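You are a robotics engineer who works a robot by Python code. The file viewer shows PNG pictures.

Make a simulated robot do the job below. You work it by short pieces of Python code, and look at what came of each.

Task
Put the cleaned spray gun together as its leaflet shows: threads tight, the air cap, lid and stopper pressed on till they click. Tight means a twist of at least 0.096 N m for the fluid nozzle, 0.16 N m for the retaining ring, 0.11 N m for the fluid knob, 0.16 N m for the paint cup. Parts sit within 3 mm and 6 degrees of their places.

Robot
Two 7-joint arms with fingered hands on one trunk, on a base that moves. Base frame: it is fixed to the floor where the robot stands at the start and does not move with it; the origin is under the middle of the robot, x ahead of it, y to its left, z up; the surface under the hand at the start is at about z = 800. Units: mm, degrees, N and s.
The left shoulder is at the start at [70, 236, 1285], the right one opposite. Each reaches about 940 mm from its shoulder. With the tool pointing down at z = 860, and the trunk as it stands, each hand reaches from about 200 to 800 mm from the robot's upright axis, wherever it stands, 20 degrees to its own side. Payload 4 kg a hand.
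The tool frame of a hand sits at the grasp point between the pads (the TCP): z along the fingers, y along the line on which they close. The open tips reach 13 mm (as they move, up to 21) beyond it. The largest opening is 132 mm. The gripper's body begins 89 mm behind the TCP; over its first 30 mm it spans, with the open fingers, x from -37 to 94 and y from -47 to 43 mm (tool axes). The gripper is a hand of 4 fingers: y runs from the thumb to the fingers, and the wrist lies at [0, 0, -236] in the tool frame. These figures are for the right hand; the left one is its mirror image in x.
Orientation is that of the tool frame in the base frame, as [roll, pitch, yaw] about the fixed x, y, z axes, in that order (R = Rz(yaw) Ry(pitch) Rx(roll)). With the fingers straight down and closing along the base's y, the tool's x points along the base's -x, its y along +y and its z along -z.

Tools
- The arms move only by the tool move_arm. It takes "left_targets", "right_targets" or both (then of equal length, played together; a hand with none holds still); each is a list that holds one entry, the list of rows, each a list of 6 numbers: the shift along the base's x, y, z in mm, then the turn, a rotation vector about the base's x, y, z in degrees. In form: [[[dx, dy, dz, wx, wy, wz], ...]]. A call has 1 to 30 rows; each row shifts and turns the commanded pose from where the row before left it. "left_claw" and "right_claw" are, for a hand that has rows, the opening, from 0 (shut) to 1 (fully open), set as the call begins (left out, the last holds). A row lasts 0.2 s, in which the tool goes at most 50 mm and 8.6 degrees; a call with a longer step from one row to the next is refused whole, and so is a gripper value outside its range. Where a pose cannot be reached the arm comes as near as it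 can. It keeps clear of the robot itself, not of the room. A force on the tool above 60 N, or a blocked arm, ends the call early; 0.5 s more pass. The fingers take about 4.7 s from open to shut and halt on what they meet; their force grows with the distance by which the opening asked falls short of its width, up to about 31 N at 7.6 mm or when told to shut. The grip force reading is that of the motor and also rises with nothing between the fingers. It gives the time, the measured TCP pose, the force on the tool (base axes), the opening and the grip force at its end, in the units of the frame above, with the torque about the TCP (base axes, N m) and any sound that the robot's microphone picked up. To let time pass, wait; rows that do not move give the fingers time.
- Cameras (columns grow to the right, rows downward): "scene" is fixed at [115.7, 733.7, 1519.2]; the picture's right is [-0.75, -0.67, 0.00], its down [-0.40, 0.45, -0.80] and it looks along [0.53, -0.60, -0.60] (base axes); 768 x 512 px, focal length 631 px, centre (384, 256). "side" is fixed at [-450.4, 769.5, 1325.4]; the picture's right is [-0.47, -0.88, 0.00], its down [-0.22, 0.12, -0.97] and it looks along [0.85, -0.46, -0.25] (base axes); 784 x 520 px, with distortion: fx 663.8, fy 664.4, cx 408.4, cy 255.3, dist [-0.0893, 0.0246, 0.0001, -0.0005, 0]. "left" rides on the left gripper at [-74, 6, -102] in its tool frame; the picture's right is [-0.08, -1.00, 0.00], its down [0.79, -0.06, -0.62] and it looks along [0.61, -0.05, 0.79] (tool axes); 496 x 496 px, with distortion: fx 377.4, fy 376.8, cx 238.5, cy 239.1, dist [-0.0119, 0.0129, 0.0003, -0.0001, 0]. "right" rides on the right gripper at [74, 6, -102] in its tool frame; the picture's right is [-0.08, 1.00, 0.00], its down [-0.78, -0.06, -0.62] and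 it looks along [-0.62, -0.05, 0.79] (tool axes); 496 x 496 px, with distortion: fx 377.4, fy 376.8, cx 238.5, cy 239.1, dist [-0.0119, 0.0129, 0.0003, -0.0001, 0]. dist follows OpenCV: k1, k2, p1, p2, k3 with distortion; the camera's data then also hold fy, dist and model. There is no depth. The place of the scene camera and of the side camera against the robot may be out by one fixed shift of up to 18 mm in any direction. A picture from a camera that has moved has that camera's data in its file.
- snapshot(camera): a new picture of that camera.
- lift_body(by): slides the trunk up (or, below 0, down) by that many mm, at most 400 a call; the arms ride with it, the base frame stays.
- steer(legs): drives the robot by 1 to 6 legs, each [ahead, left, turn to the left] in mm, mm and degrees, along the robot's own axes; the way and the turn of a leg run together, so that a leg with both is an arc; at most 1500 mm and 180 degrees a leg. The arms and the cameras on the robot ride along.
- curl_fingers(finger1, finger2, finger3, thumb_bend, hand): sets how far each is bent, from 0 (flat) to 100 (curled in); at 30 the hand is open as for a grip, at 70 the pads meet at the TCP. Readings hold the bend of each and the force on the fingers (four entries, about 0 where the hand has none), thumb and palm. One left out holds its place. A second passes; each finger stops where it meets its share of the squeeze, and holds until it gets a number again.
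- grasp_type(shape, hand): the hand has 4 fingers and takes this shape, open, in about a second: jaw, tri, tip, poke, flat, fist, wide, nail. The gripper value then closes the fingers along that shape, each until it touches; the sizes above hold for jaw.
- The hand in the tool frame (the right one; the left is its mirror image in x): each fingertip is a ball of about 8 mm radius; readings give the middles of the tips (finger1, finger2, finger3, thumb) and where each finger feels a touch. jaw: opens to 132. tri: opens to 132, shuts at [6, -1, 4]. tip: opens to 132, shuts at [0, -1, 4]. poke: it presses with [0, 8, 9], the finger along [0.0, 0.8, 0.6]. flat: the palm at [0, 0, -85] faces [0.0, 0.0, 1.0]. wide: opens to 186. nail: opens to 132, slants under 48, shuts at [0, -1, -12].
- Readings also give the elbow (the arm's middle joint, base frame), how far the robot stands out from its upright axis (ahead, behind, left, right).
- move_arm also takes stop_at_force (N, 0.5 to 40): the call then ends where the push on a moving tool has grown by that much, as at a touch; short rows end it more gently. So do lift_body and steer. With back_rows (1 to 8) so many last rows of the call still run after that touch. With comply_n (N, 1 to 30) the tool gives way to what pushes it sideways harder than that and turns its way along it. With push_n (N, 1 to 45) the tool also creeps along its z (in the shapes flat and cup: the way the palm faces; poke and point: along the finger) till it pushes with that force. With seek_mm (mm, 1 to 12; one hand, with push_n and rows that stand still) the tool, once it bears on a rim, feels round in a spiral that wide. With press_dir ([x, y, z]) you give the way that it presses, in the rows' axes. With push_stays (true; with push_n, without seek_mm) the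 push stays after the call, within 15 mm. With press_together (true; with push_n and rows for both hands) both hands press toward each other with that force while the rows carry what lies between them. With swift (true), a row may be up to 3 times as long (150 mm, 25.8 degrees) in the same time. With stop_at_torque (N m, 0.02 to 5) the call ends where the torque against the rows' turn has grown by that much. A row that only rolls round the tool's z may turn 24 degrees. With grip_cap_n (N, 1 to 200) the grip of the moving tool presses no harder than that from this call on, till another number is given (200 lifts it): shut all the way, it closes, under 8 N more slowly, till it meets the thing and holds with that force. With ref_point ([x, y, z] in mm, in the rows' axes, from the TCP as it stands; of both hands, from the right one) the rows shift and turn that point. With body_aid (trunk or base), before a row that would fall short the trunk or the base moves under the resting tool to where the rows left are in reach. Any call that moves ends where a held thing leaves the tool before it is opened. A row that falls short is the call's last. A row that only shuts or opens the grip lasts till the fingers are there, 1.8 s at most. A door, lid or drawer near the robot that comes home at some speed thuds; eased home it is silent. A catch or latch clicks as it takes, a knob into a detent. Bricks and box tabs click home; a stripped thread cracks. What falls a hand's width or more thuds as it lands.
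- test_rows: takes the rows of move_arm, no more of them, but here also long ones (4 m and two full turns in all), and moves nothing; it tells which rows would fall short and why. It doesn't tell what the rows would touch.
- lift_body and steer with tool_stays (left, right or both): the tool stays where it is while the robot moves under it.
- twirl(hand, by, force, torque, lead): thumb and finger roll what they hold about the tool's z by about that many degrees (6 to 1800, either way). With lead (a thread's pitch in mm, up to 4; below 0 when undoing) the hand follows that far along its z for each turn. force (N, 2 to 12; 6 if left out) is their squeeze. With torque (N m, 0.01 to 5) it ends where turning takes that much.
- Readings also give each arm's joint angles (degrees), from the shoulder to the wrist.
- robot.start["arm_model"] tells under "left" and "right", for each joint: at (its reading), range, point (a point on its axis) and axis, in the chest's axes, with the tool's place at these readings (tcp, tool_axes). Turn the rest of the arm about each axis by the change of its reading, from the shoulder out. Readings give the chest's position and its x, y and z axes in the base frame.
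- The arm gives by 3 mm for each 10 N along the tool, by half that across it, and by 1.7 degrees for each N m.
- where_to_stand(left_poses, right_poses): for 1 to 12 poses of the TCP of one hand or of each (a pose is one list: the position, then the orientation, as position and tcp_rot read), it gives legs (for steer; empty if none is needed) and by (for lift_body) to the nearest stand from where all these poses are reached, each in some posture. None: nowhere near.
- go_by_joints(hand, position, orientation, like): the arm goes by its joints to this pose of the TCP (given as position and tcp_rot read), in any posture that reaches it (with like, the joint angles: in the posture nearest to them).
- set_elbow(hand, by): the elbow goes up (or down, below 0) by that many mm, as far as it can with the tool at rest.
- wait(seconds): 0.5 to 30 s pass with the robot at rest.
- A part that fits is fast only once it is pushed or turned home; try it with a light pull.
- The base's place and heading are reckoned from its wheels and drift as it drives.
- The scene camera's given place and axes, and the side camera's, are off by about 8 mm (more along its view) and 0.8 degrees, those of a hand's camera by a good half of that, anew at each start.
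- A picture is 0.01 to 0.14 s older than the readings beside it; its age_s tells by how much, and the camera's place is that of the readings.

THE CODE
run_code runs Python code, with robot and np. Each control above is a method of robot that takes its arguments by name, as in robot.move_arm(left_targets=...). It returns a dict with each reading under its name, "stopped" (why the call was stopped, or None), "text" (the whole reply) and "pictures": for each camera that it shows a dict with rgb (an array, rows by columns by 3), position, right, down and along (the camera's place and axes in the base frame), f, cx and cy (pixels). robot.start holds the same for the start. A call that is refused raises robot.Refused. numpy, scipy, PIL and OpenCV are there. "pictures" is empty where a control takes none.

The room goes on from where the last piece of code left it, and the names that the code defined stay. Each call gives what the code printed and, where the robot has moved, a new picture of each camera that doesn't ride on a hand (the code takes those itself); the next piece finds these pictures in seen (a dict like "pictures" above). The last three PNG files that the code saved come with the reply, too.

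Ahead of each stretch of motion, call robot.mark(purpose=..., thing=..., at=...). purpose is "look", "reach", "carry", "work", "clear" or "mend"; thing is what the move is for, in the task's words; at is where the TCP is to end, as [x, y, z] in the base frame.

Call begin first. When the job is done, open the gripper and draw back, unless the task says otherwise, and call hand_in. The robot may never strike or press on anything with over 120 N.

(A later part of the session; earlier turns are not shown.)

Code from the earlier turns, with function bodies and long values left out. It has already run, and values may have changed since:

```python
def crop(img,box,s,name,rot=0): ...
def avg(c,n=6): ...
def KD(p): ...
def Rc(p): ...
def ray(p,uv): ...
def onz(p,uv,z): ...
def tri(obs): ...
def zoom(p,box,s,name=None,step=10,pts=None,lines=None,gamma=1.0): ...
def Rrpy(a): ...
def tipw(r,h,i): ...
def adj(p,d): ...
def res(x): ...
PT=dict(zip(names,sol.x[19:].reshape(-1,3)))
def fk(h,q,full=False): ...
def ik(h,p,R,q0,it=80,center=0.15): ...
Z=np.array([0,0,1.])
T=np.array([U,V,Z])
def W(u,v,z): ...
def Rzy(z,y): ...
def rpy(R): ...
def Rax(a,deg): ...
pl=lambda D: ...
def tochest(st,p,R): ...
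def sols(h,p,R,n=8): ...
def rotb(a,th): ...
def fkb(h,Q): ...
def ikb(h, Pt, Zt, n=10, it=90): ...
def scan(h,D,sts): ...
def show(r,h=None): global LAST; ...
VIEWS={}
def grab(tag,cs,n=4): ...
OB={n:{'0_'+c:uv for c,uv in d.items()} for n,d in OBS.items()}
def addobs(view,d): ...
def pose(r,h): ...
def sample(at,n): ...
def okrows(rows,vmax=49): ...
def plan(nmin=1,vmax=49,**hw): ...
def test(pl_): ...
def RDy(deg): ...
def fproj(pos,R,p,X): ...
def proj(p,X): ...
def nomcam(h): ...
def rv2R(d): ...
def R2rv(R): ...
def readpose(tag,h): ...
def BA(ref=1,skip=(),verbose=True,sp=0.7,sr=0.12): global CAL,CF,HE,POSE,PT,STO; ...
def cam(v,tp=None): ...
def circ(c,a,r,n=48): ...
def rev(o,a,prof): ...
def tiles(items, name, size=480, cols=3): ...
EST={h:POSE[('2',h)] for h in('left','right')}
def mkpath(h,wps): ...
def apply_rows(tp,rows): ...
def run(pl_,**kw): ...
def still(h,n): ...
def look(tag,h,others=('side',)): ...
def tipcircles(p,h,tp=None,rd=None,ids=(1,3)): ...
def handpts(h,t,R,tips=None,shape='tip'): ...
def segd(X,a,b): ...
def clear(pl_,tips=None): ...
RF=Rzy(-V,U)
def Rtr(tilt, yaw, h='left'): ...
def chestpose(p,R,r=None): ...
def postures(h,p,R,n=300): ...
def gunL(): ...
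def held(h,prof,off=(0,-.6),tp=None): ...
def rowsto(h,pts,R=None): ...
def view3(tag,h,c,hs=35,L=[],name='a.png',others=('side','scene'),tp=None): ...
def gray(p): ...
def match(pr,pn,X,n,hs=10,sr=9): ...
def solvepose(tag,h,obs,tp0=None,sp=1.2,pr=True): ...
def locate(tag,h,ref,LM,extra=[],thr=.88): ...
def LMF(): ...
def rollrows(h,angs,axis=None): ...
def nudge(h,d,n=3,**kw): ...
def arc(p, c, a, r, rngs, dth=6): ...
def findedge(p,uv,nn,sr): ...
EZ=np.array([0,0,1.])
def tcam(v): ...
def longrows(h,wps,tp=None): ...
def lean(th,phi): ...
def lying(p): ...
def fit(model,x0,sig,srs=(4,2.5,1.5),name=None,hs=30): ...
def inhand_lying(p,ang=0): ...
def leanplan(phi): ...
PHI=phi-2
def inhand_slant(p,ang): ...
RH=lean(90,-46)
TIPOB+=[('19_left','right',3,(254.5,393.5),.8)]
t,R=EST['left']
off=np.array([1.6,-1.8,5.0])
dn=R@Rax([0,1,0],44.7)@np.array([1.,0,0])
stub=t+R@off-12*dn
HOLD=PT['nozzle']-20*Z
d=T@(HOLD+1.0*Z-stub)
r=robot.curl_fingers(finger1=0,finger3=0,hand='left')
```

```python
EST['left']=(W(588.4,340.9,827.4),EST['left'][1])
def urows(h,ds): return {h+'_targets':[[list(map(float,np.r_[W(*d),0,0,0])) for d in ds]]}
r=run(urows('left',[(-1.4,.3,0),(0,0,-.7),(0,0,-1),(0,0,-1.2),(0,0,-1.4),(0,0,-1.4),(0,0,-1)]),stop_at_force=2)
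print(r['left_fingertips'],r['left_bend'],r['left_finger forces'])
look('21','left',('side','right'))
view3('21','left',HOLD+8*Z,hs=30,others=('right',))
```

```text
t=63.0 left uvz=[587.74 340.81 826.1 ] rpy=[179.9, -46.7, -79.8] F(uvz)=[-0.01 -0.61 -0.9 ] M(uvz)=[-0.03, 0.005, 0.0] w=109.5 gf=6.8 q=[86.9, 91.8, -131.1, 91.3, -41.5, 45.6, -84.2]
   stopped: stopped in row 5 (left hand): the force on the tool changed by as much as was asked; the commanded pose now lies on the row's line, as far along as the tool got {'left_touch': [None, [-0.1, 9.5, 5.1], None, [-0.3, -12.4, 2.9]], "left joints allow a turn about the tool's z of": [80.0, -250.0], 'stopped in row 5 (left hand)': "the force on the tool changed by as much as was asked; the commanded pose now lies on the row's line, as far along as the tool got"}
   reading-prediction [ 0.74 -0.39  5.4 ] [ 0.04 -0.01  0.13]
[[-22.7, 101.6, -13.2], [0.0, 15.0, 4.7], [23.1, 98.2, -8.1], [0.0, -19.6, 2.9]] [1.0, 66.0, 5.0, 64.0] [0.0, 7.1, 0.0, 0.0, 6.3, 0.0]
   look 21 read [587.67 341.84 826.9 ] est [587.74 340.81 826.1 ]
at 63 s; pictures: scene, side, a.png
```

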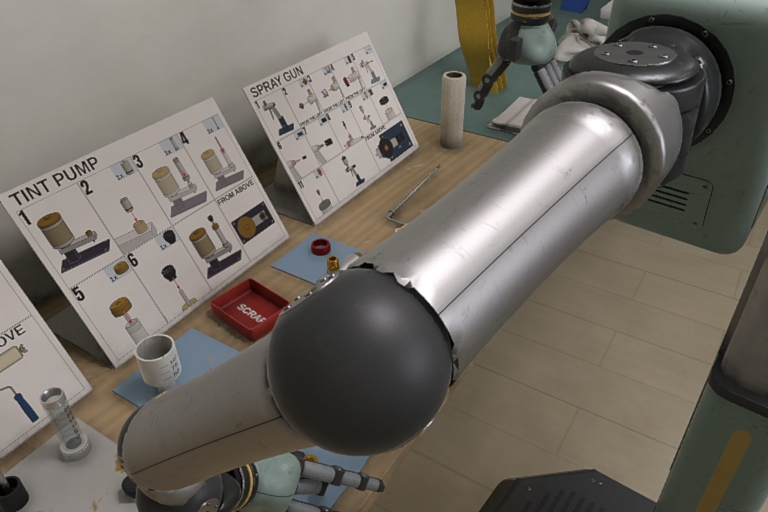

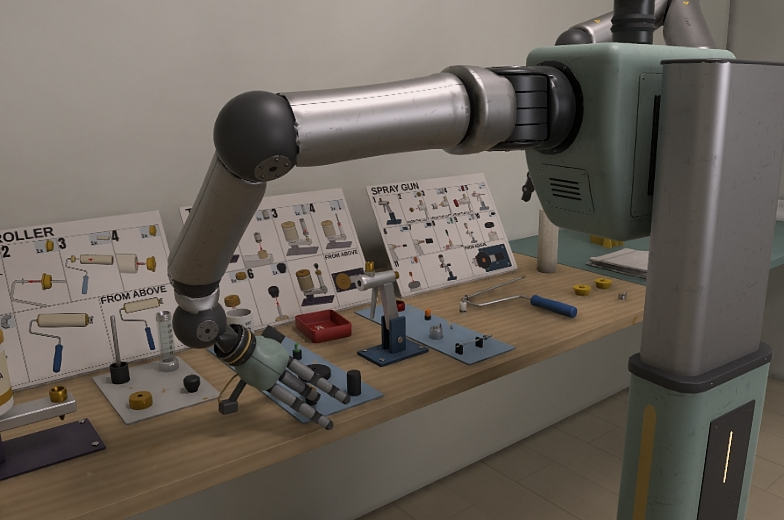

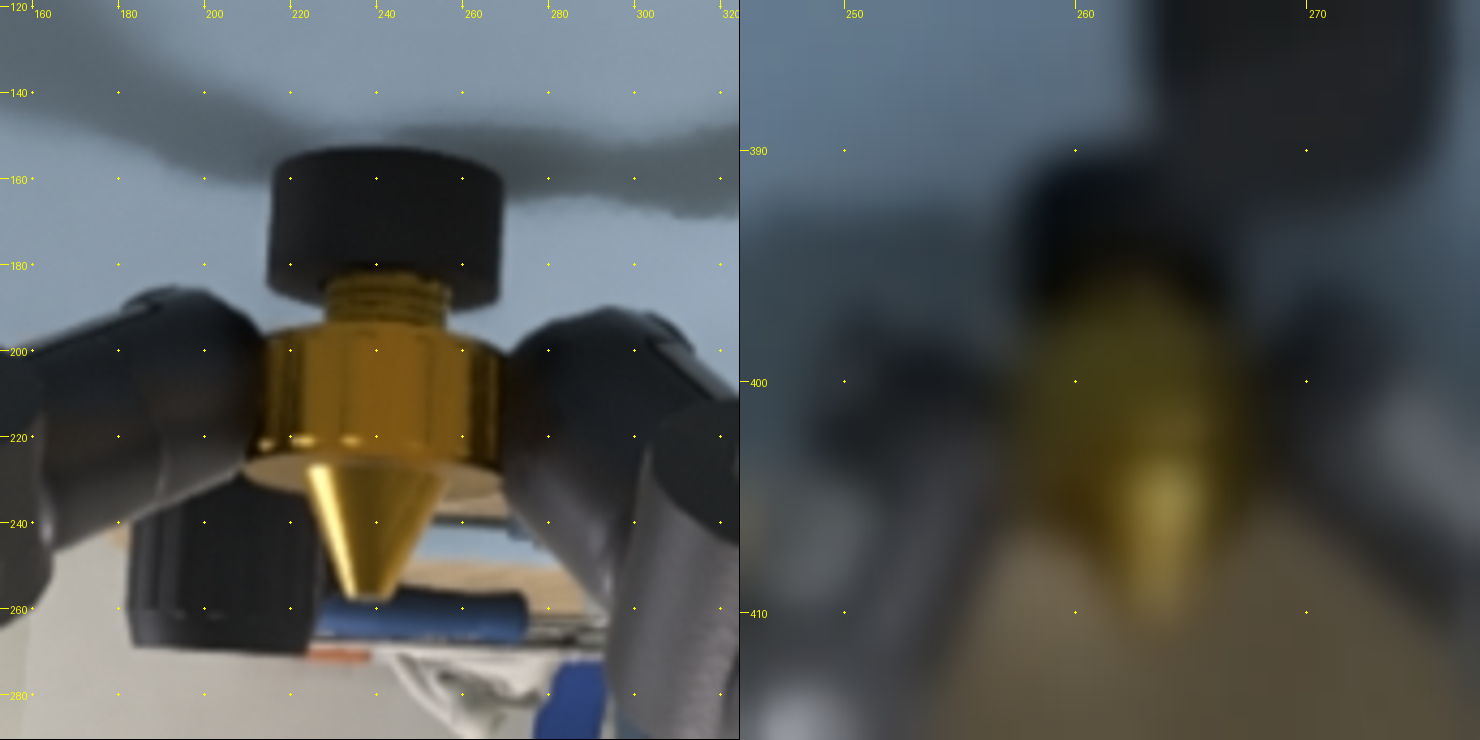

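```python
r=run(urows('left',[(0,0,-1.4),(0,0,-1.6),(0,0,-1.2),(0,0,-.8)]),stop_at_force=4)
print(r['left_fingertips'],r['left_bend'],r['left_finger forces'])
look('22','left',('side','right'))
view3('22','left',HOLD+8*Z,hs=30,others=('right',))
```

```text
t=64.1 left uvz=[588.31 340.6  822.9 ] rpy=[-180.0, -46.8, -80.0] F(uvz)=[-0.01 -0.61 -0.3 ] M(uvz)=[-0.035, -0.024, -0.01] w=109.6 gf=6.6 q=[86.4, 91.4, -131.5, 91.0, -40.3, 45.8, -83.9]
   stopped: None {'left_touch': [None, [0.3, 8.7, 5.2], None, [-0.5, -12.8, 3.4]], "left joints allow a turn about the tool's z of": [90.0, -250.0]}
   reading-prediction [ 0.57 -0.2   1.8 ] [-0.1  -0.07 -0.13]
[[-22.7, 101.6, -13.2], [-0.6, 14.4, 5.1], [23.1, 98.2, -8.1], [0.0, -19.6, 2.9]] [1.0, 66.0, 5.0, 64.0] [0.1, 6.9, 0.0, 0.1, 6.6, 0.1]
   look 22 read [587.68 340.52 822.77] est [587.8  340.79 821.28]
at 64 s; pictures: scene, side, a.png
```

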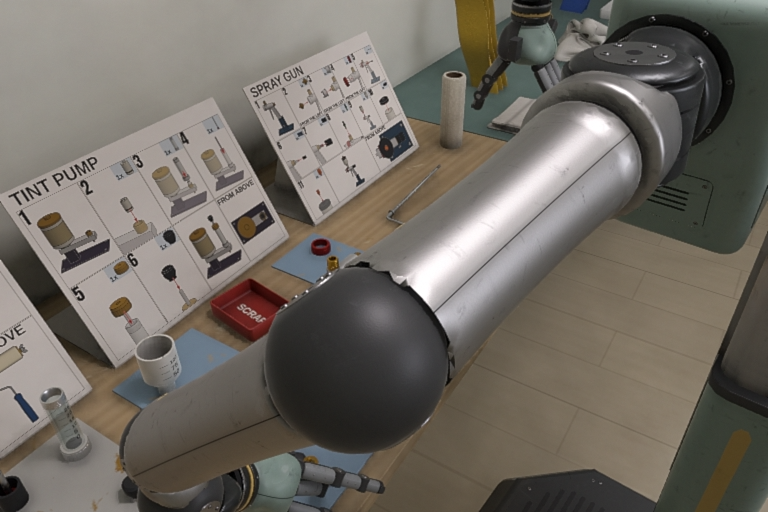

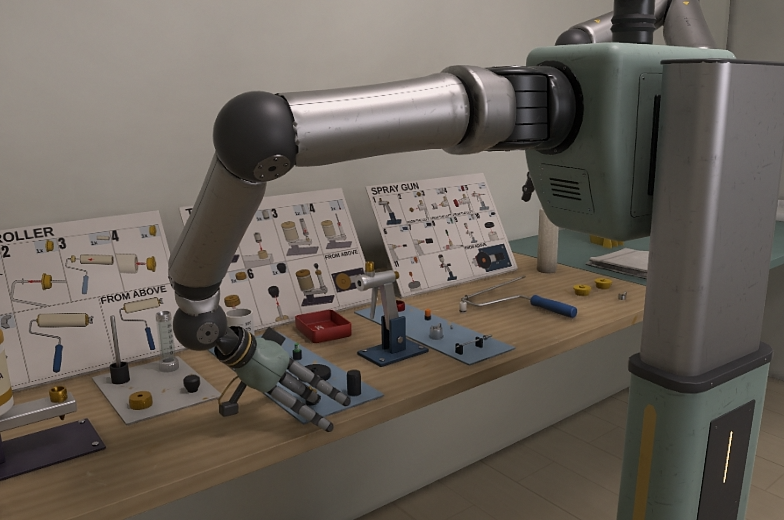

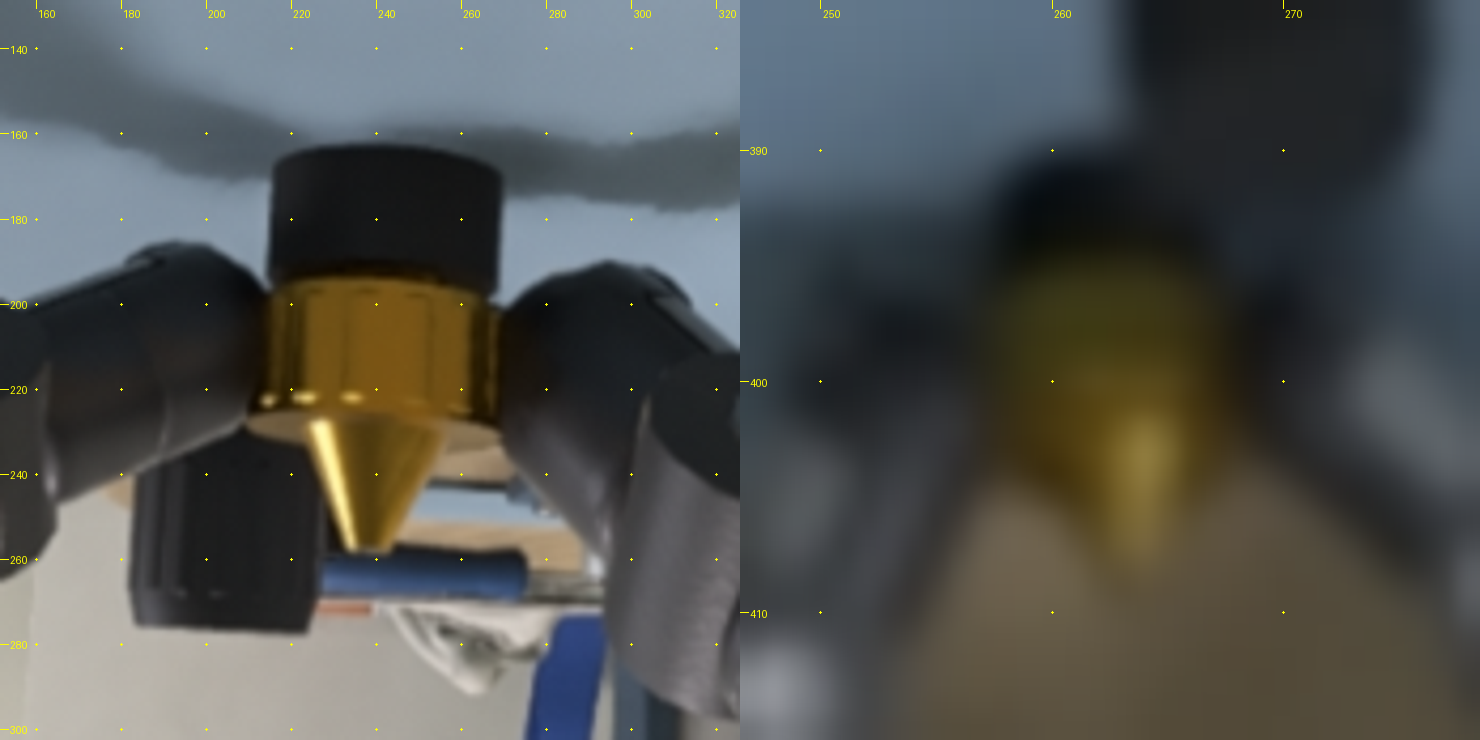

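```python
EST['left']=(W(587.8,340.8,822.3),EST['left'][1])
r=run(still('left',2),left_claw=0.25); print(r['left_shape'],r['left_fingertips'],r['left_bend'])
NZ=PT['nozzle']; RP2=RDy(110)
pl_=plan(left=[(NZ-12.5*Z-lean(100,-23)@np.array([0,-.5,4.3]),lean(100,-23)),(NZ-7.5*Z-RP2@np.array([0,-.5,0]),RP2)])
r=run(pl_)
look('23','left',('side','scene'))
def upright(p,r=10.6):
    def m(x):
        o=np.array(x[:3]); return [(p,o,EZ,r,[(-50,50),(120,240)]),(p,o+10*EZ,EZ,r,[(-60,60)]),(p,o,EZ,6,[(-90,90)])]
    return m
x=fit(upright(tcam('3_left')),[-.6,-1,0],[2,2,.05])
x=fit(upright(tcam('23_left')),[0,-.5,2.5],[2,2,.05],srs=(6,3,1.5))
L=rev(NZ,Z,[(0,1.6),(-10,6),(-10,10.6),(-20,10.6)])
cs=[cam('23_left',EST['left']),cam('23_side'),cam('23_scene')]
tiles([(p,NZ-12*Z,35,L+tipcircles(p,'left')) for p in cs],'a.png',size=740,cols=2)
LM={n:(PT[n],Z,9) for n in['s_nl','s_fl','s_nr','lid','lm_nr']}
tp=locate('23','left','3_left',LM); print('nozzle top in tool',tp[1].T@(NZ-10*Z-tp[0]))
```

```text
t=65.7 left uvz=[588.37 340.9  822.9 ] rpy=[-180.0, -46.8, -80.0] F(uvz)=[ 0.54 -0.4  -0.8 ] M(uvz)=[0.023, 0.016, -0.02] w=32.7 gf=0.0 q=[86.4, 91.4, -131.5, 91.0, -40.3, 45.8, -83.9]
   stopped: None {'left_mean force': [-0.17, -0.15, -0.15], 'right_mean force': [0.14, -0.14, -0.03], "left joints allow a turn about the tool's z of": [80.0, -250.0]}
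   reading-prediction [0.57 0.1  0.6 ] [-0.05 -0.03 -0.06]
tip [[-22.9, 102.9, -13.0], [-0.2, 24.1, 6.4], [22.7, 100.9, -11.2], [0.0, -27.0, 2.9]] [0.0, 60.0, 2.0, 60.0]
t=67.8 left uvz=[587.13 335.73 824.4 ] rpy=[-179.8, 0.0, -59.5] F(uvz)=[ 0.22 -0.45 -0.7 ] M(uvz)=[-0.03, 0.005, 0.01] w=32.7 gf=0.0 q=[87.5, 90.1, -119.0, 123.1, -62.6, -16.9, -35.6]
   stopped: None {"left joints allow a turn about the tool's z of": [130.0, -200.0]}
   reading-prediction [-0.93 -0.53 -0.97] [ 0.07 -0.19  0.3 ]
   look 23 read [586.63 335.92 824.52] est [587.97 336.21 825.28]
fit [-0.13 -1.17  0.  ] sd [0.07 0.07 0.05] rms 0.23 [38, 21, 30]
fit [ 0.01 -2.14  2.5 ] sd [0.07 0.07 0.05] rms 0.22 [38, 19, 30]
   located 23 [587.1  335.71 824.98] sd [0.5  0.51 0.49] drot [-0.01 -0.03  0.01] {'s_nl': [0.1, -0.1], 's_fl': [-0.0, 0.1], 'lid': [-0.0, -0.0]}
nozzle top in tool [-0.19 -1.58  2.11]
at 68 s; pictures: scene, side, a.png
```

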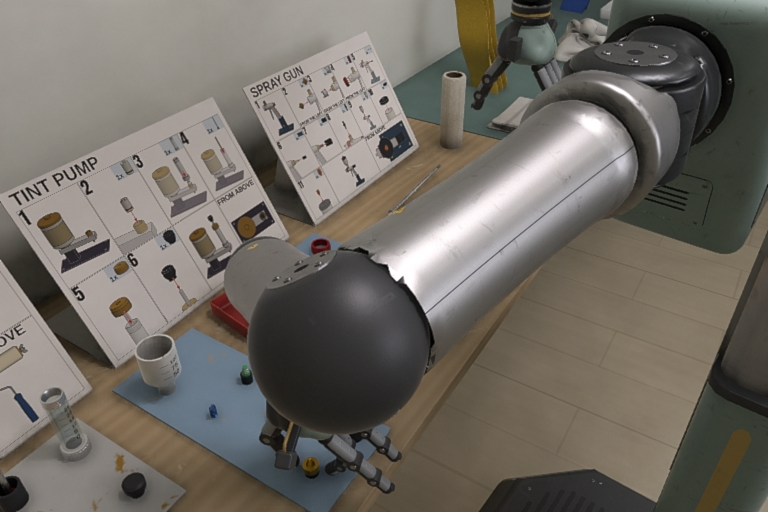

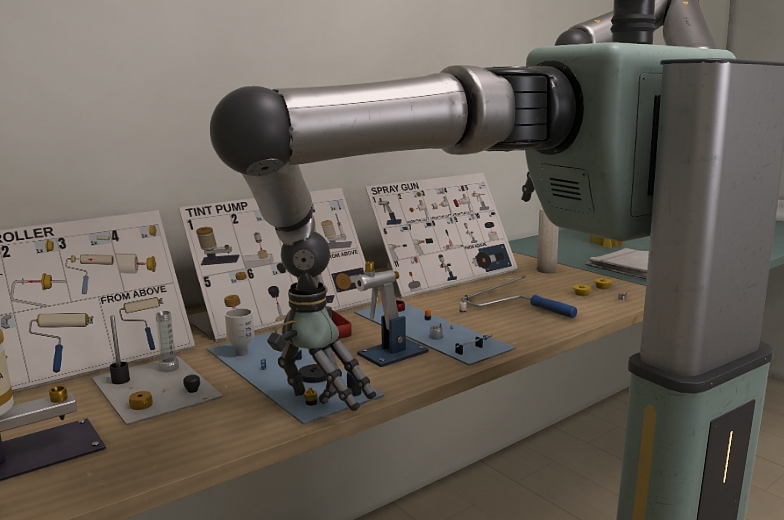

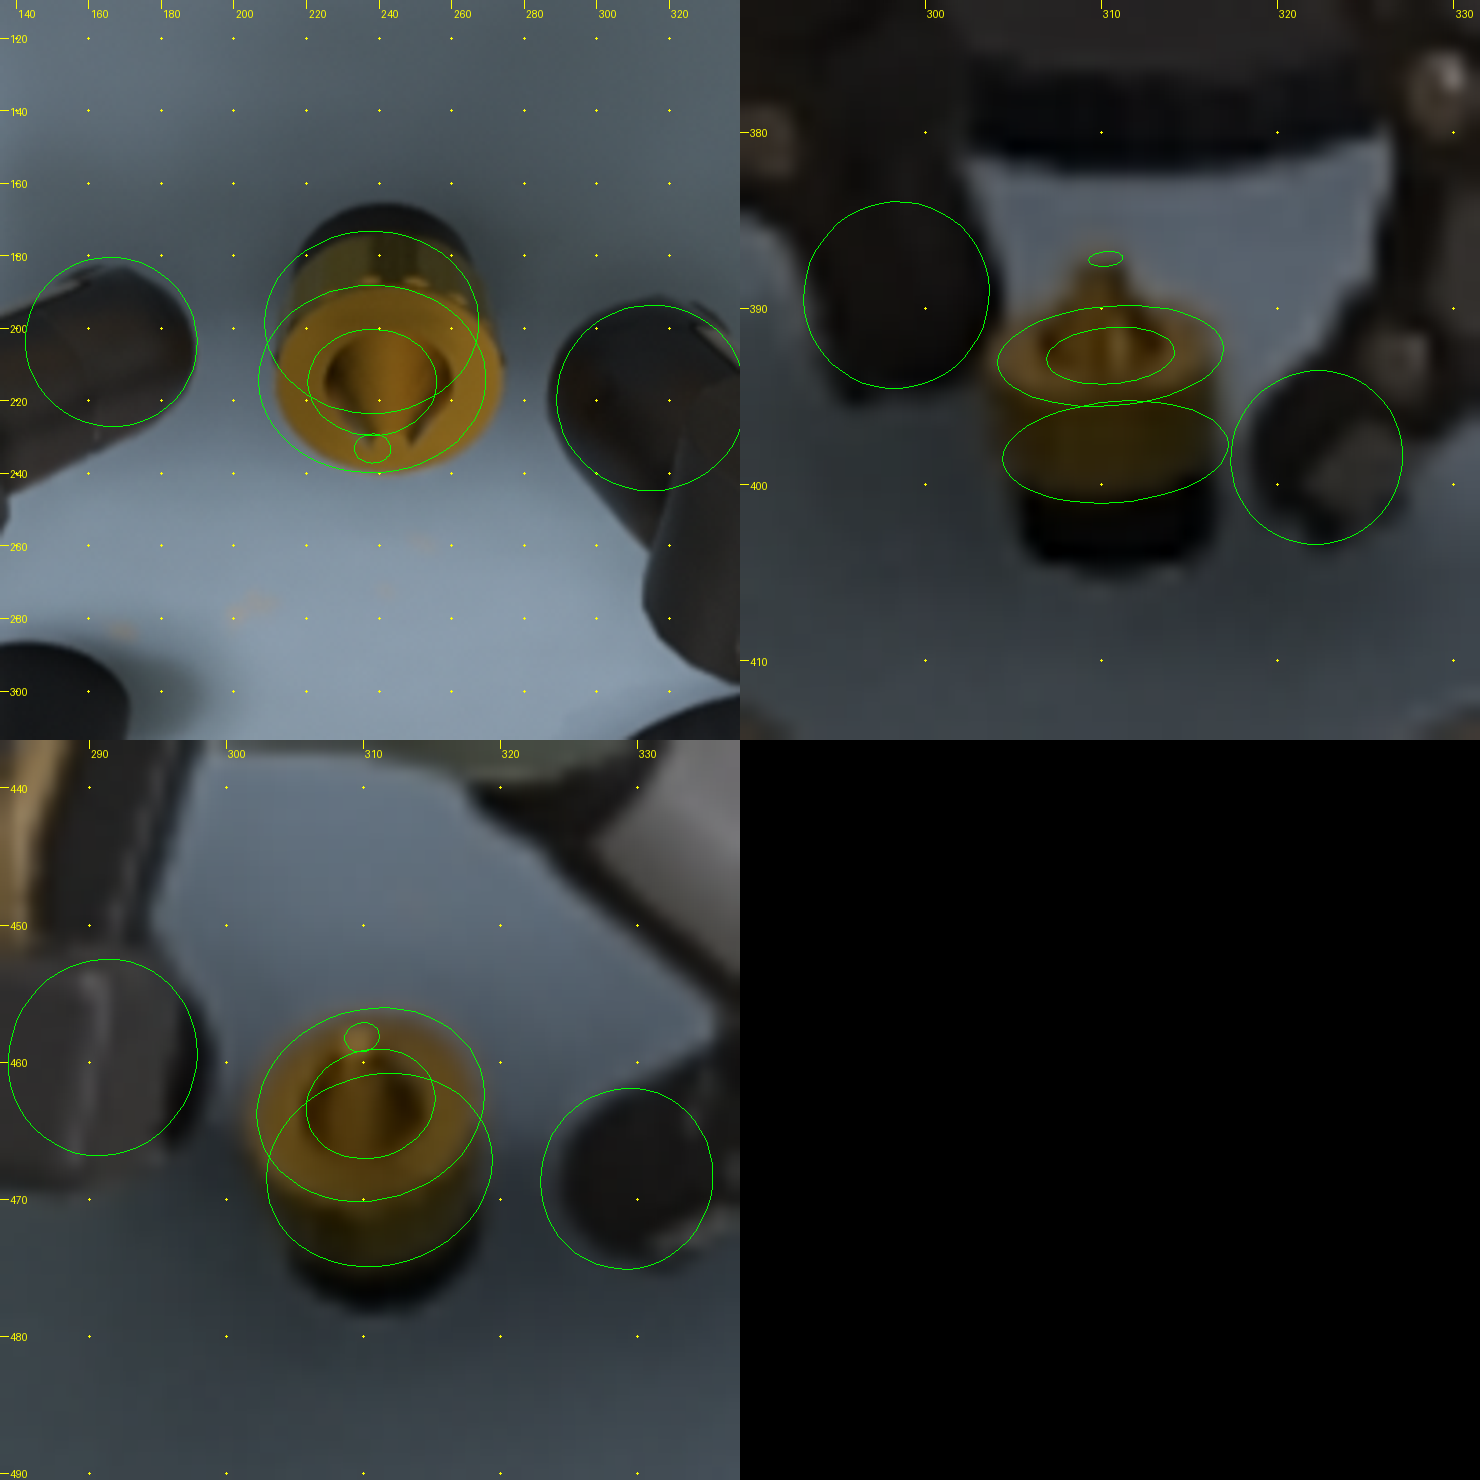

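```python
EST['left']=tp; y=tp[1][:,1]
robot.mark(purpose='reach',thing='fluid nozzle',at=list(tp[0]))
def fing(r,h): print('   tips',r[h+'_fingertips'],r[h+'_bend'],r[h+'_finger forces'])
r=run({'left_targets':[[list(np.r_[-1.6*y,0,0,0])]+[[0]*6]*6]},left_claw=0,grip_cap_n=20); fing(r,'left')
robot.mark(purpose='carry',thing='fluid nozzle',at=list(W(679.4,190,960.4)))
if r['left_gripper_width']>12 and r['left_finger_force']>6:
    r=run(urows('left',[(0,0,4),(0,0,8),(0,0,12)])); fing(r,'left')
look('24','left',('side','scene'))
def upright2(p,r=10.6):
    def m(x):
        a=rv2R([x[3],x[4],0])@EZ; o=np.array(x[:3]); return [(p,o,a,r,[(-50,50),(120,240)]),(p,o+10*a,a,r,[(-60,60)]),(p,o,a,6,[(-90,90)])]
    return m
x=fit(upright2(tcam('5_left')),[0,-.5,0,0,0],[.3,2,2,4,4])
x=fit(upright2(tcam('24_left')),[0,-.5,2.5,0,0],[.3,2,2,4,4],name='a.png')
```

```text
t=69.7 left uvz=[588.73 336.16 824.5 ] rpy=[-179.8, 0.0, -59.6] F(uvz)=[-0.96 -0.23 -0.3 ] M(uvz)=[-0.008, 0.012, -0.01] w=16.9 gf=19.9 q=[87.5, 89.8, -118.9, 122.7, -62.6, -16.6, -35.7]
   stopped: None {'left_mean force': [-0.32, -0.07, 0.06], 'left_touch': [None, [-0.9, 9.5, 5.1], None, [0.2, -10.5, 3.2]], 'right_mean force': [-0.16, 0.04, -0.3], "left joints allow a turn about the tool's z of": [130.0, -200.0]}
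   reading-prediction [ 0.13 -0.11 -0.48] [-0.    0.04 -0.17]
   tips [[-23.6, 88.9, -0.6], [0.0, 15.7, 5.6], [23.1, 85.8, -0.2], [0.1, -16.9, 3.9]] [15.0, 66.0, 18.0, 64.0] [0.0, 18.9, 0.0, 0.0, 18.1, 0.1]
t=70.8 left uvz=[588.26 338.07 848.2 ] rpy=[-179.9, 0.3, -59.5] F(uvz)=[ 1.03  0.63 -0.5 ] M(uvz)=[0.008, -0.012, 0.03] w=16.8 gf=19.7 q=[89.4, 91.7, -115.7, 125.1, -68.2, -15.1, -34.0]
   stopped: None {'left_touch': [None, [-0.2, 10.0, 4.3], None, [0.0, -11.5, 2.8]], "left joints allow a turn about the tool's z of": [130.0, -200.0]}
   reading-prediction [-0.35  1.82 -0.74] [0.25 0.22 0.01]
   tips [[-23.0, 77.3, 4.1], [0.0, 14.0, 4.6], [22.7, 78.1, 4.4], [0.1, -16.9, 3.9]] [27.0, 66.0, 26.0, 64.0] [0.0, 18.3, 0.0, 0.0, 18.3, 0.0]
   look 24 read [588.33 337.59 847.88] est [588.58 336.43 848.86]
fit [-0.   -0.11 -0.02  1.64  0.21] sd [0.22 0.07 0.35 0.91 0.64] rms 0.22 [37, 21, 31]
fit [ 0.26 -0.91  1.03  1.08  0.37] sd [0.23 0.08 0.36 0.99 0.67] rms 0.25 [37, 21, 30]
at 71 s; pictures: scene, side, a.png
```

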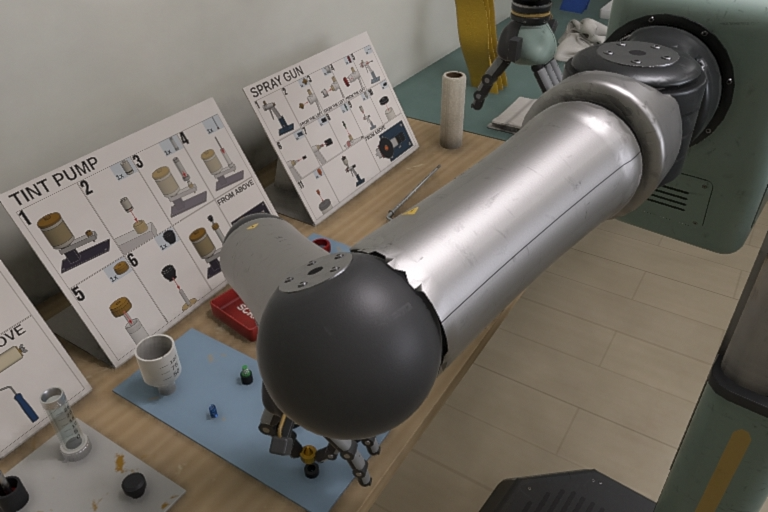

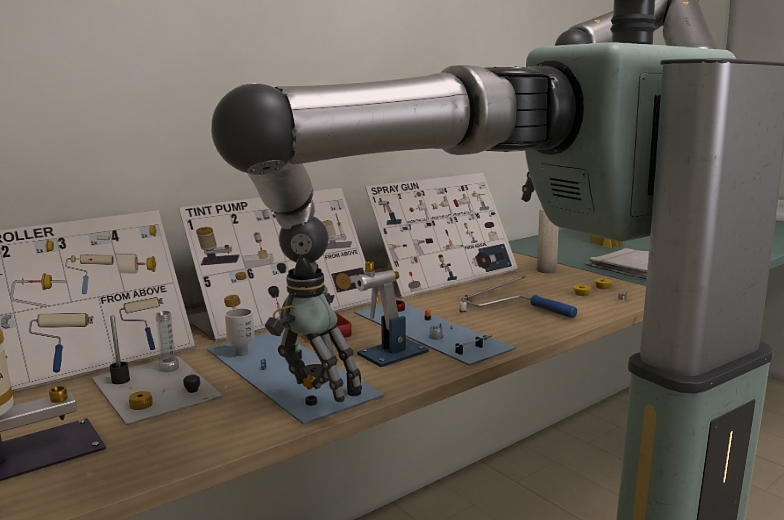

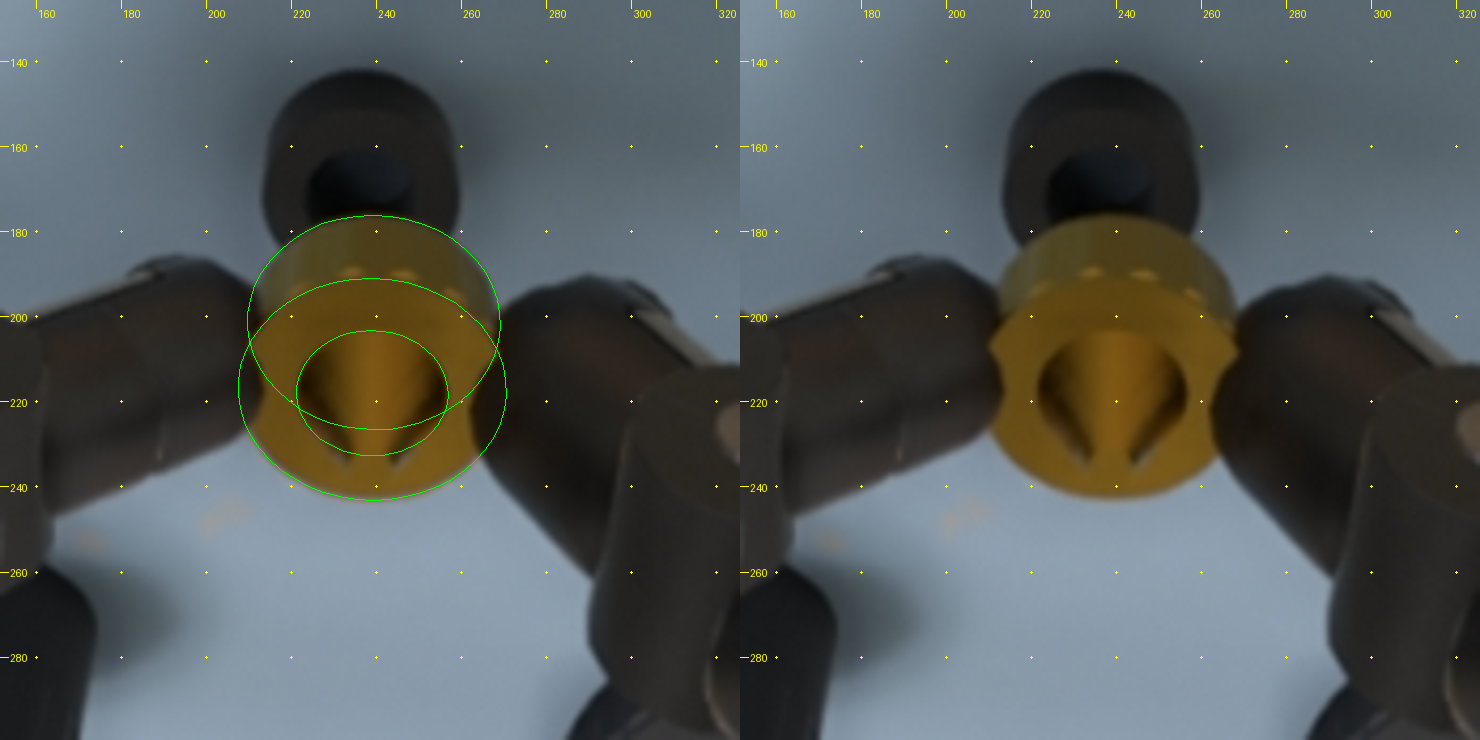

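```python
pl_=plan(left=[(W(605,330,900),Rtr(22,150)),(W(635,310,940),Rtr(45,190)),(W(665,265,957),Rtr(68,230)),(W(680.3,200,961),RF)])
s=robot.test_rows(**pl_)['text']; print(s); clear(pl_)
if s.startswith('every'):
    r=run(pl_); fing(r,'left')
    look('25','left',('side','scene'))
    EST['left']=locate('25','left','6_left',LMF())
    x=fit(upright2(tcam('25_left')),[.4,-.5,2,0,0],[.3,2,2,4,4],name='a.png')
    t,R=EST['left']; print('stub end',T@(t+R@(x[:3]+17*rv2R([x[3],x[4],0])@EZ)),'bore',T@PT['front'],'axis',T@R[:,2])
```

```text
every row is in reach
left fingertips at the last pose, as now bent (base frame): [[710.0, 327.0, 984.0], [649.0, 315.0, 961.0], [711.0, 327.0, 938.0], [618.0, 312.0, 961.0]]
left clearance {'barrel': (14, 23), 'inlet': (31, 23), 'trigger': (41, 23), 'knob': (30, 1), 'table': (35, 0)}
t=75.8 left uvz=[680.22 200.31 958.8 ] rpy=[31.0, 89.9, -48.9] F(uvz)=[ 0.58  0.4  -0.3 ] M(uvz)=[0.025, 0.026, 0.01] w=16.8 gf=19.8 q=[45.4, 78.7, -96.1, 87.5, 23.5, 77.0, 152.4]
   stopped: None {'left_touch': [None, [-0.3, 10.3, 4.8], None, [-0.2, -10.9, 2.7]], "left joints allow a turn about the tool's z of": [360.0, -90.0]}
   reading-prediction [-0.08  0.31 -2.2 ] [-0.09 -0.05 -0.1 ]
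   tips [[-23.0, 77.3, 4.1], [0.0, 14.0, 4.6], [22.7, 78.1, 4.4], [0.1, -16.9, 3.9]] [27.0, 66.0, 26.0, 64.0] [0.1, 18.3, 0.0, 0.1, 18.2, 0.1]
   look 25 read [679.5  200.87 959.26] est [680.27 200.11 960.23]
   located 25 [680.54 201.35 960.13] sd [0.15 0.35 0.21] drot [0.04 0.06 0.05] {'s_nl': [-0.0, 0.1], 's_fl': [-0.1, 0.0], 's_nr': [-0.5, -0.4], 's_fr': [0.2, 0.1], 'rm_nr': [0.2, -0.0], 'rm_fr': [-0.1, 0.3], 'stopper': [0.1, 0.0], 'inletb': [0.0, -0.1]}
fit [ 0.48 -0.91  1.23  0.51  0.4 ] sd [0.23 0.07 0.36 0.94 0.65] rms 0.23 [35, 21, 30]
stub end [679.46 183.13 959.54] bore [678.95 172.65 960.56] axis [-0. -1.  0.]
at 76 s; pictures: scene, side, a.png
```

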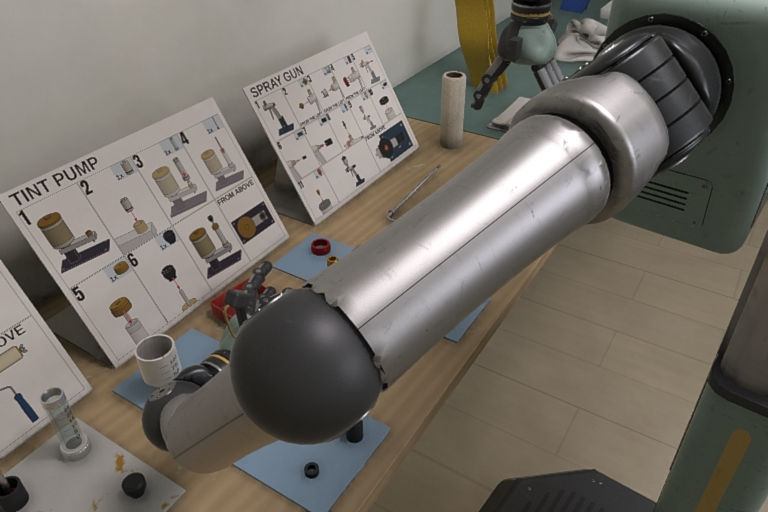

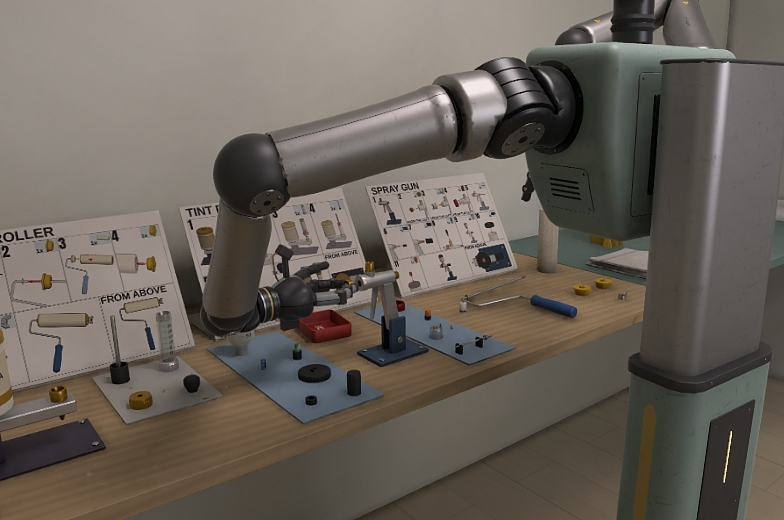

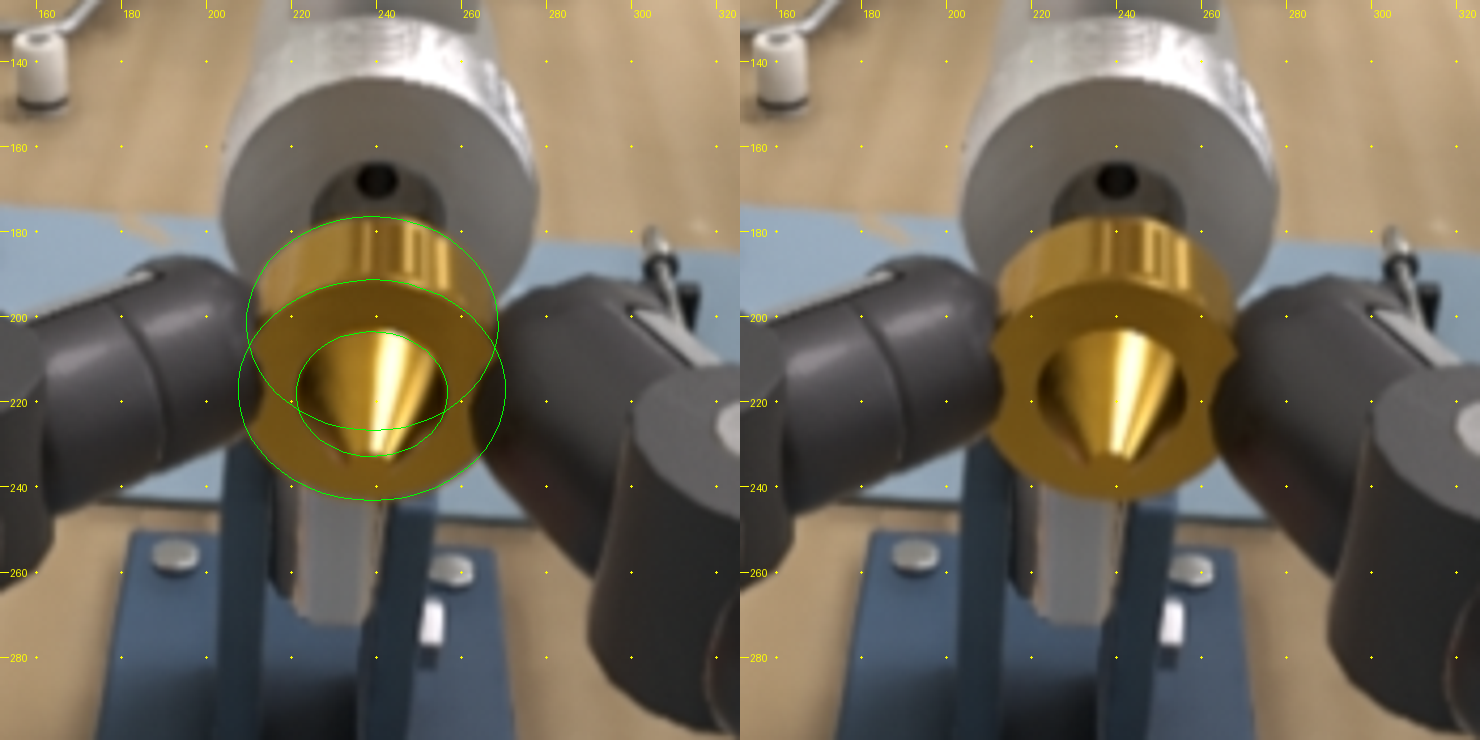

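```python
r=run(urows('left',[(-.6,-3,1.2),(0,-3.5,0),(0,-2.5,0),(0,-2,0),(0,-1.5,0),(0,-1.2,0),(0,-1.2,0),(0,-1.2,0),(0,-1.2,0),(0,-1,0)]),stop_at_force=4); fing(r,'left')
look('26','left',('side',))
EST['left']=locate('26','left','6_left',LMF())
def gapfit(v,z0,zn=1.6,name='a.png'):
    p=tcam(v)
    def m(x):
        o=np.array([x[0],x[1],x[2]])
        return [(p,o,EZ,10.6,[(-50,50),(130,230)]),(p,o+10*EZ,EZ,10.6,[(-60,60)]),(p,o,EZ,6,[(-90,90)]),(p,o+np.array([x[3],x[4],10+x[5]]),EZ,14.45,[(-70,70)])]
    x=fit(m,[.5,-.9,zn,0,0,z0],[2,2,.05,.02,2,5],srs=(5,2.5,1.5),name=name); print('   gap if coaxial',x[5].round(2),'dy',x[4].round(2)); return x
gapfit('7_left',6.5,0);gapfit('8_left',3.5,0);gapfit('9_left',3.5,0)
x=gapfit('26_left',3.5)
```

```text
t=78.0 left uvz=[680.61 189.47 962.1 ] rpy=[58.5, 89.8, -21.2] F(uvz)=[-1.02  2.22 -1.2 ] M(uvz)=[-0.01, 0.002, 0.01] w=16.4 gf=19.8 q=[46.9, 78.9, -97.0, 89.6, 21.2, 75.0, 150.4]
   stopped: stopped in row 8 (left hand): the force on the tool changed by as much as was asked; the commanded pose now lies on the row's line, as far along as the tool got {'left_touch': [None, [0.7, 10.0, 5.2], None, [0.2, -10.7, 3.2]], "left joints allow a turn about the tool's z of": [360.0, -90.0], 'stopped in row 8 (left hand)': "the force on the tool changed by as much as was asked; the commanded pose now lies on the row's line, as far along as the tool got"}
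   reading-prediction [0.67 6.42 0.77] [-0.06 -0.17  0.16]
   tips [[-23.0, 77.3, 4.1], [0.0, 14.0, 4.6], [22.7, 78.1, 4.4], [0.1, -16.9, 3.9]] [27.0, 66.0, 26.0, 64.0] [0.0, 18.5, 0.0, 0.0, 19.2, 0.0]
   look 26 read [680.22 188.85 961.49] est [680.61 189.47 962.1 ]
   located 26 [680.71 189.78 962.52] sd [0.14 0.37 0.22] drot [ 0.03 -0.01  0.  ] {'s_nl': [0.0, 0.0], 's_fl': [-0.2, 0.2], 's_fr': [0.3, -0.1], 'rm_nr': [-0.2, -0.0], 'stopper': [0.1, -0.1], 'inletb': [-0.0, -0.1]}
fit [ 0.26 -0.09 -0.   -0.   -1.14  7.62] sd [0.07 0.08 0.05 0.02 0.16 0.27] rms 0.3 [34, 21, 29, 24]
   gap if coaxial 7.62 dy -1.14
fit [ 0.27 -0.92  0.    0.   -0.44  4.2 ] sd [0.07 0.07 0.05 0.02 0.14 0.25] rms 0.25 [34, 21, 30, 24]
   gap if coaxial 4.2 dy -0.44
fit [ 0.27 -0.9   0.    0.   -0.24  4.32] sd [0.07 0.07 0.05 0.02 0.15 0.26] rms 0.27 [34, 21, 31, 24]
   gap if coaxial 4.32 dy -0.24
fit [ 0.85 -0.96  1.6   0.   -0.95  2.15] sd [0.08 0.08 0.05 0.02 0.19 0.27] rms 0.35 [31, 21, 29, 24]
   gap if coaxial 2.15 dy -0.95
at 78 s; pictures: scene, side, a.png
```

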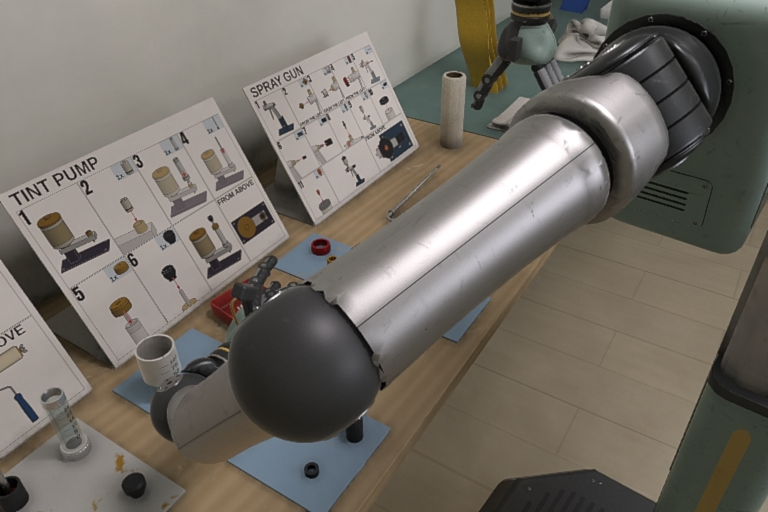

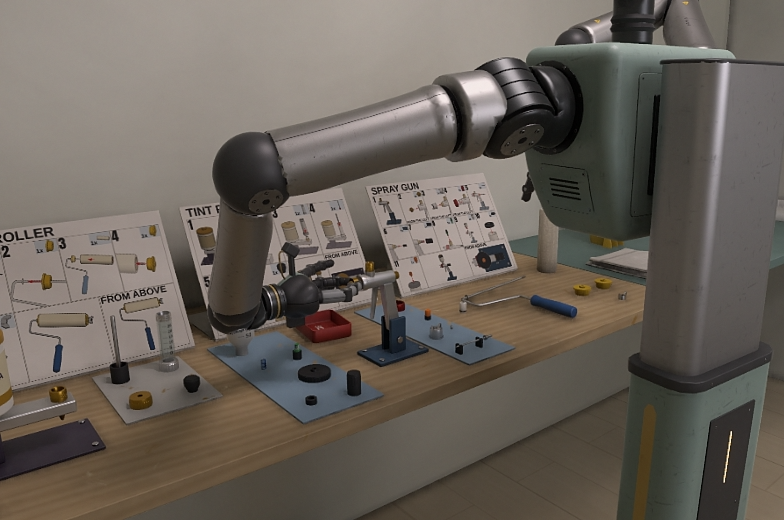

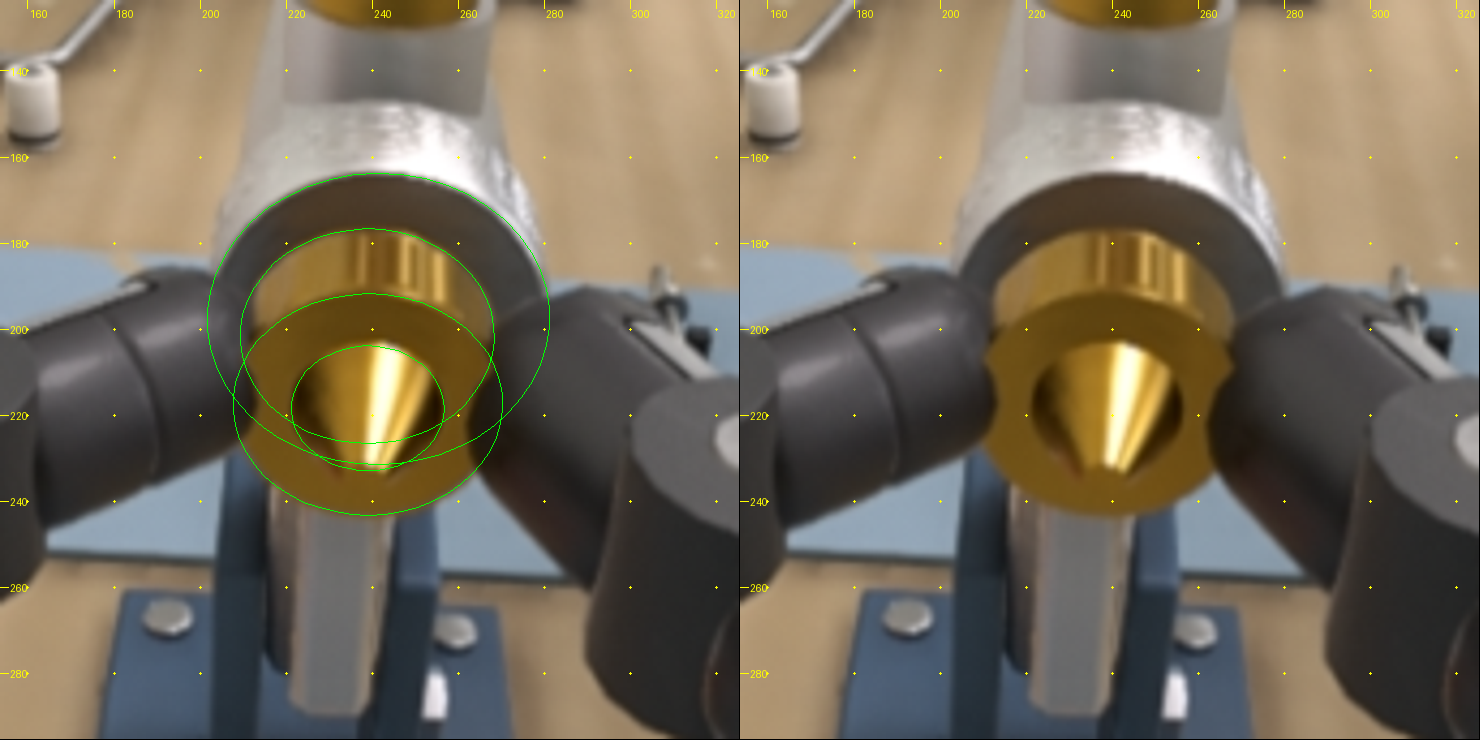

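```python
r=nudge('left',(-.9,0,-1.2),n=5,push_n=4); fing(r,'left')
look('27','left',('side',))
EST['left']=locate('27','left','6_left',LMF())
x=gapfit('27_left',3.5)
```

```text
t=79.3 left uvz=[680.91 186.06 959.7 ] rpy=[53.2, 89.9, -26.5] F(uvz)=[-0.85  3.2  -2.9 ] M(uvz)=[0.004, 0.02, 0.04] w=15.3 gf=20.0 q=[46.9, 78.8, -97.2, 90.0, 20.9, 74.4, 150.0]
   stopped: None {'left_mean force': [-2.04, 1.76, -1.81], 'left_touch': [None, [-0.4, 9.2, 6.3], None, [0.4, -11.6, 3.3]], 'right_mean force': [-0.09, -0.17, -0.04], "left joints allow a turn about the tool's z of": [360.0, -90.0]}
   reading-prediction [ 1.1  -3.72 -1.62] [0.03 0.09 0.01]
   meanF uvz [-1.7   2.09 -1.81]
   tips [[-23.0, 77.3, 4.1], [0.0, 13.1, 4.8], [22.7, 78.1, 4.4], [-0.4, -17.6, 3.1]] [27.0, 67.0, 26.0, 64.0] [0.0, 26.2, 0.0, 0.0, 21.9, 0.1]
   look 27 read [680.86 186.36 959.96] est [680.91 186.06 959.7 ]
   located 27 [680.51 187.02 960.89] sd [0.14 0.35 0.21] drot [-0.   -0.05  0.08] {'s_nl': [-0.0, -0.0], 's_fl': [-0.1, 0.2], 's_fr': [0.1, -0.0], 'rm_nr': [-0.1, -0.1], 'stopper': [-0.1, -0.1], 'inletb': [0.1, -0.0]}
fit [ 0.94 -1.88  1.6   0.    0.04  2.95] sd [0.07 0.07 0.05 0.02 0.15 0.25] rms 0.22 [32, 21, 30, 23]
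   gap if coaxial 2.95 dy 0.04
at 79 s; pictures: scene, side, a.png
```

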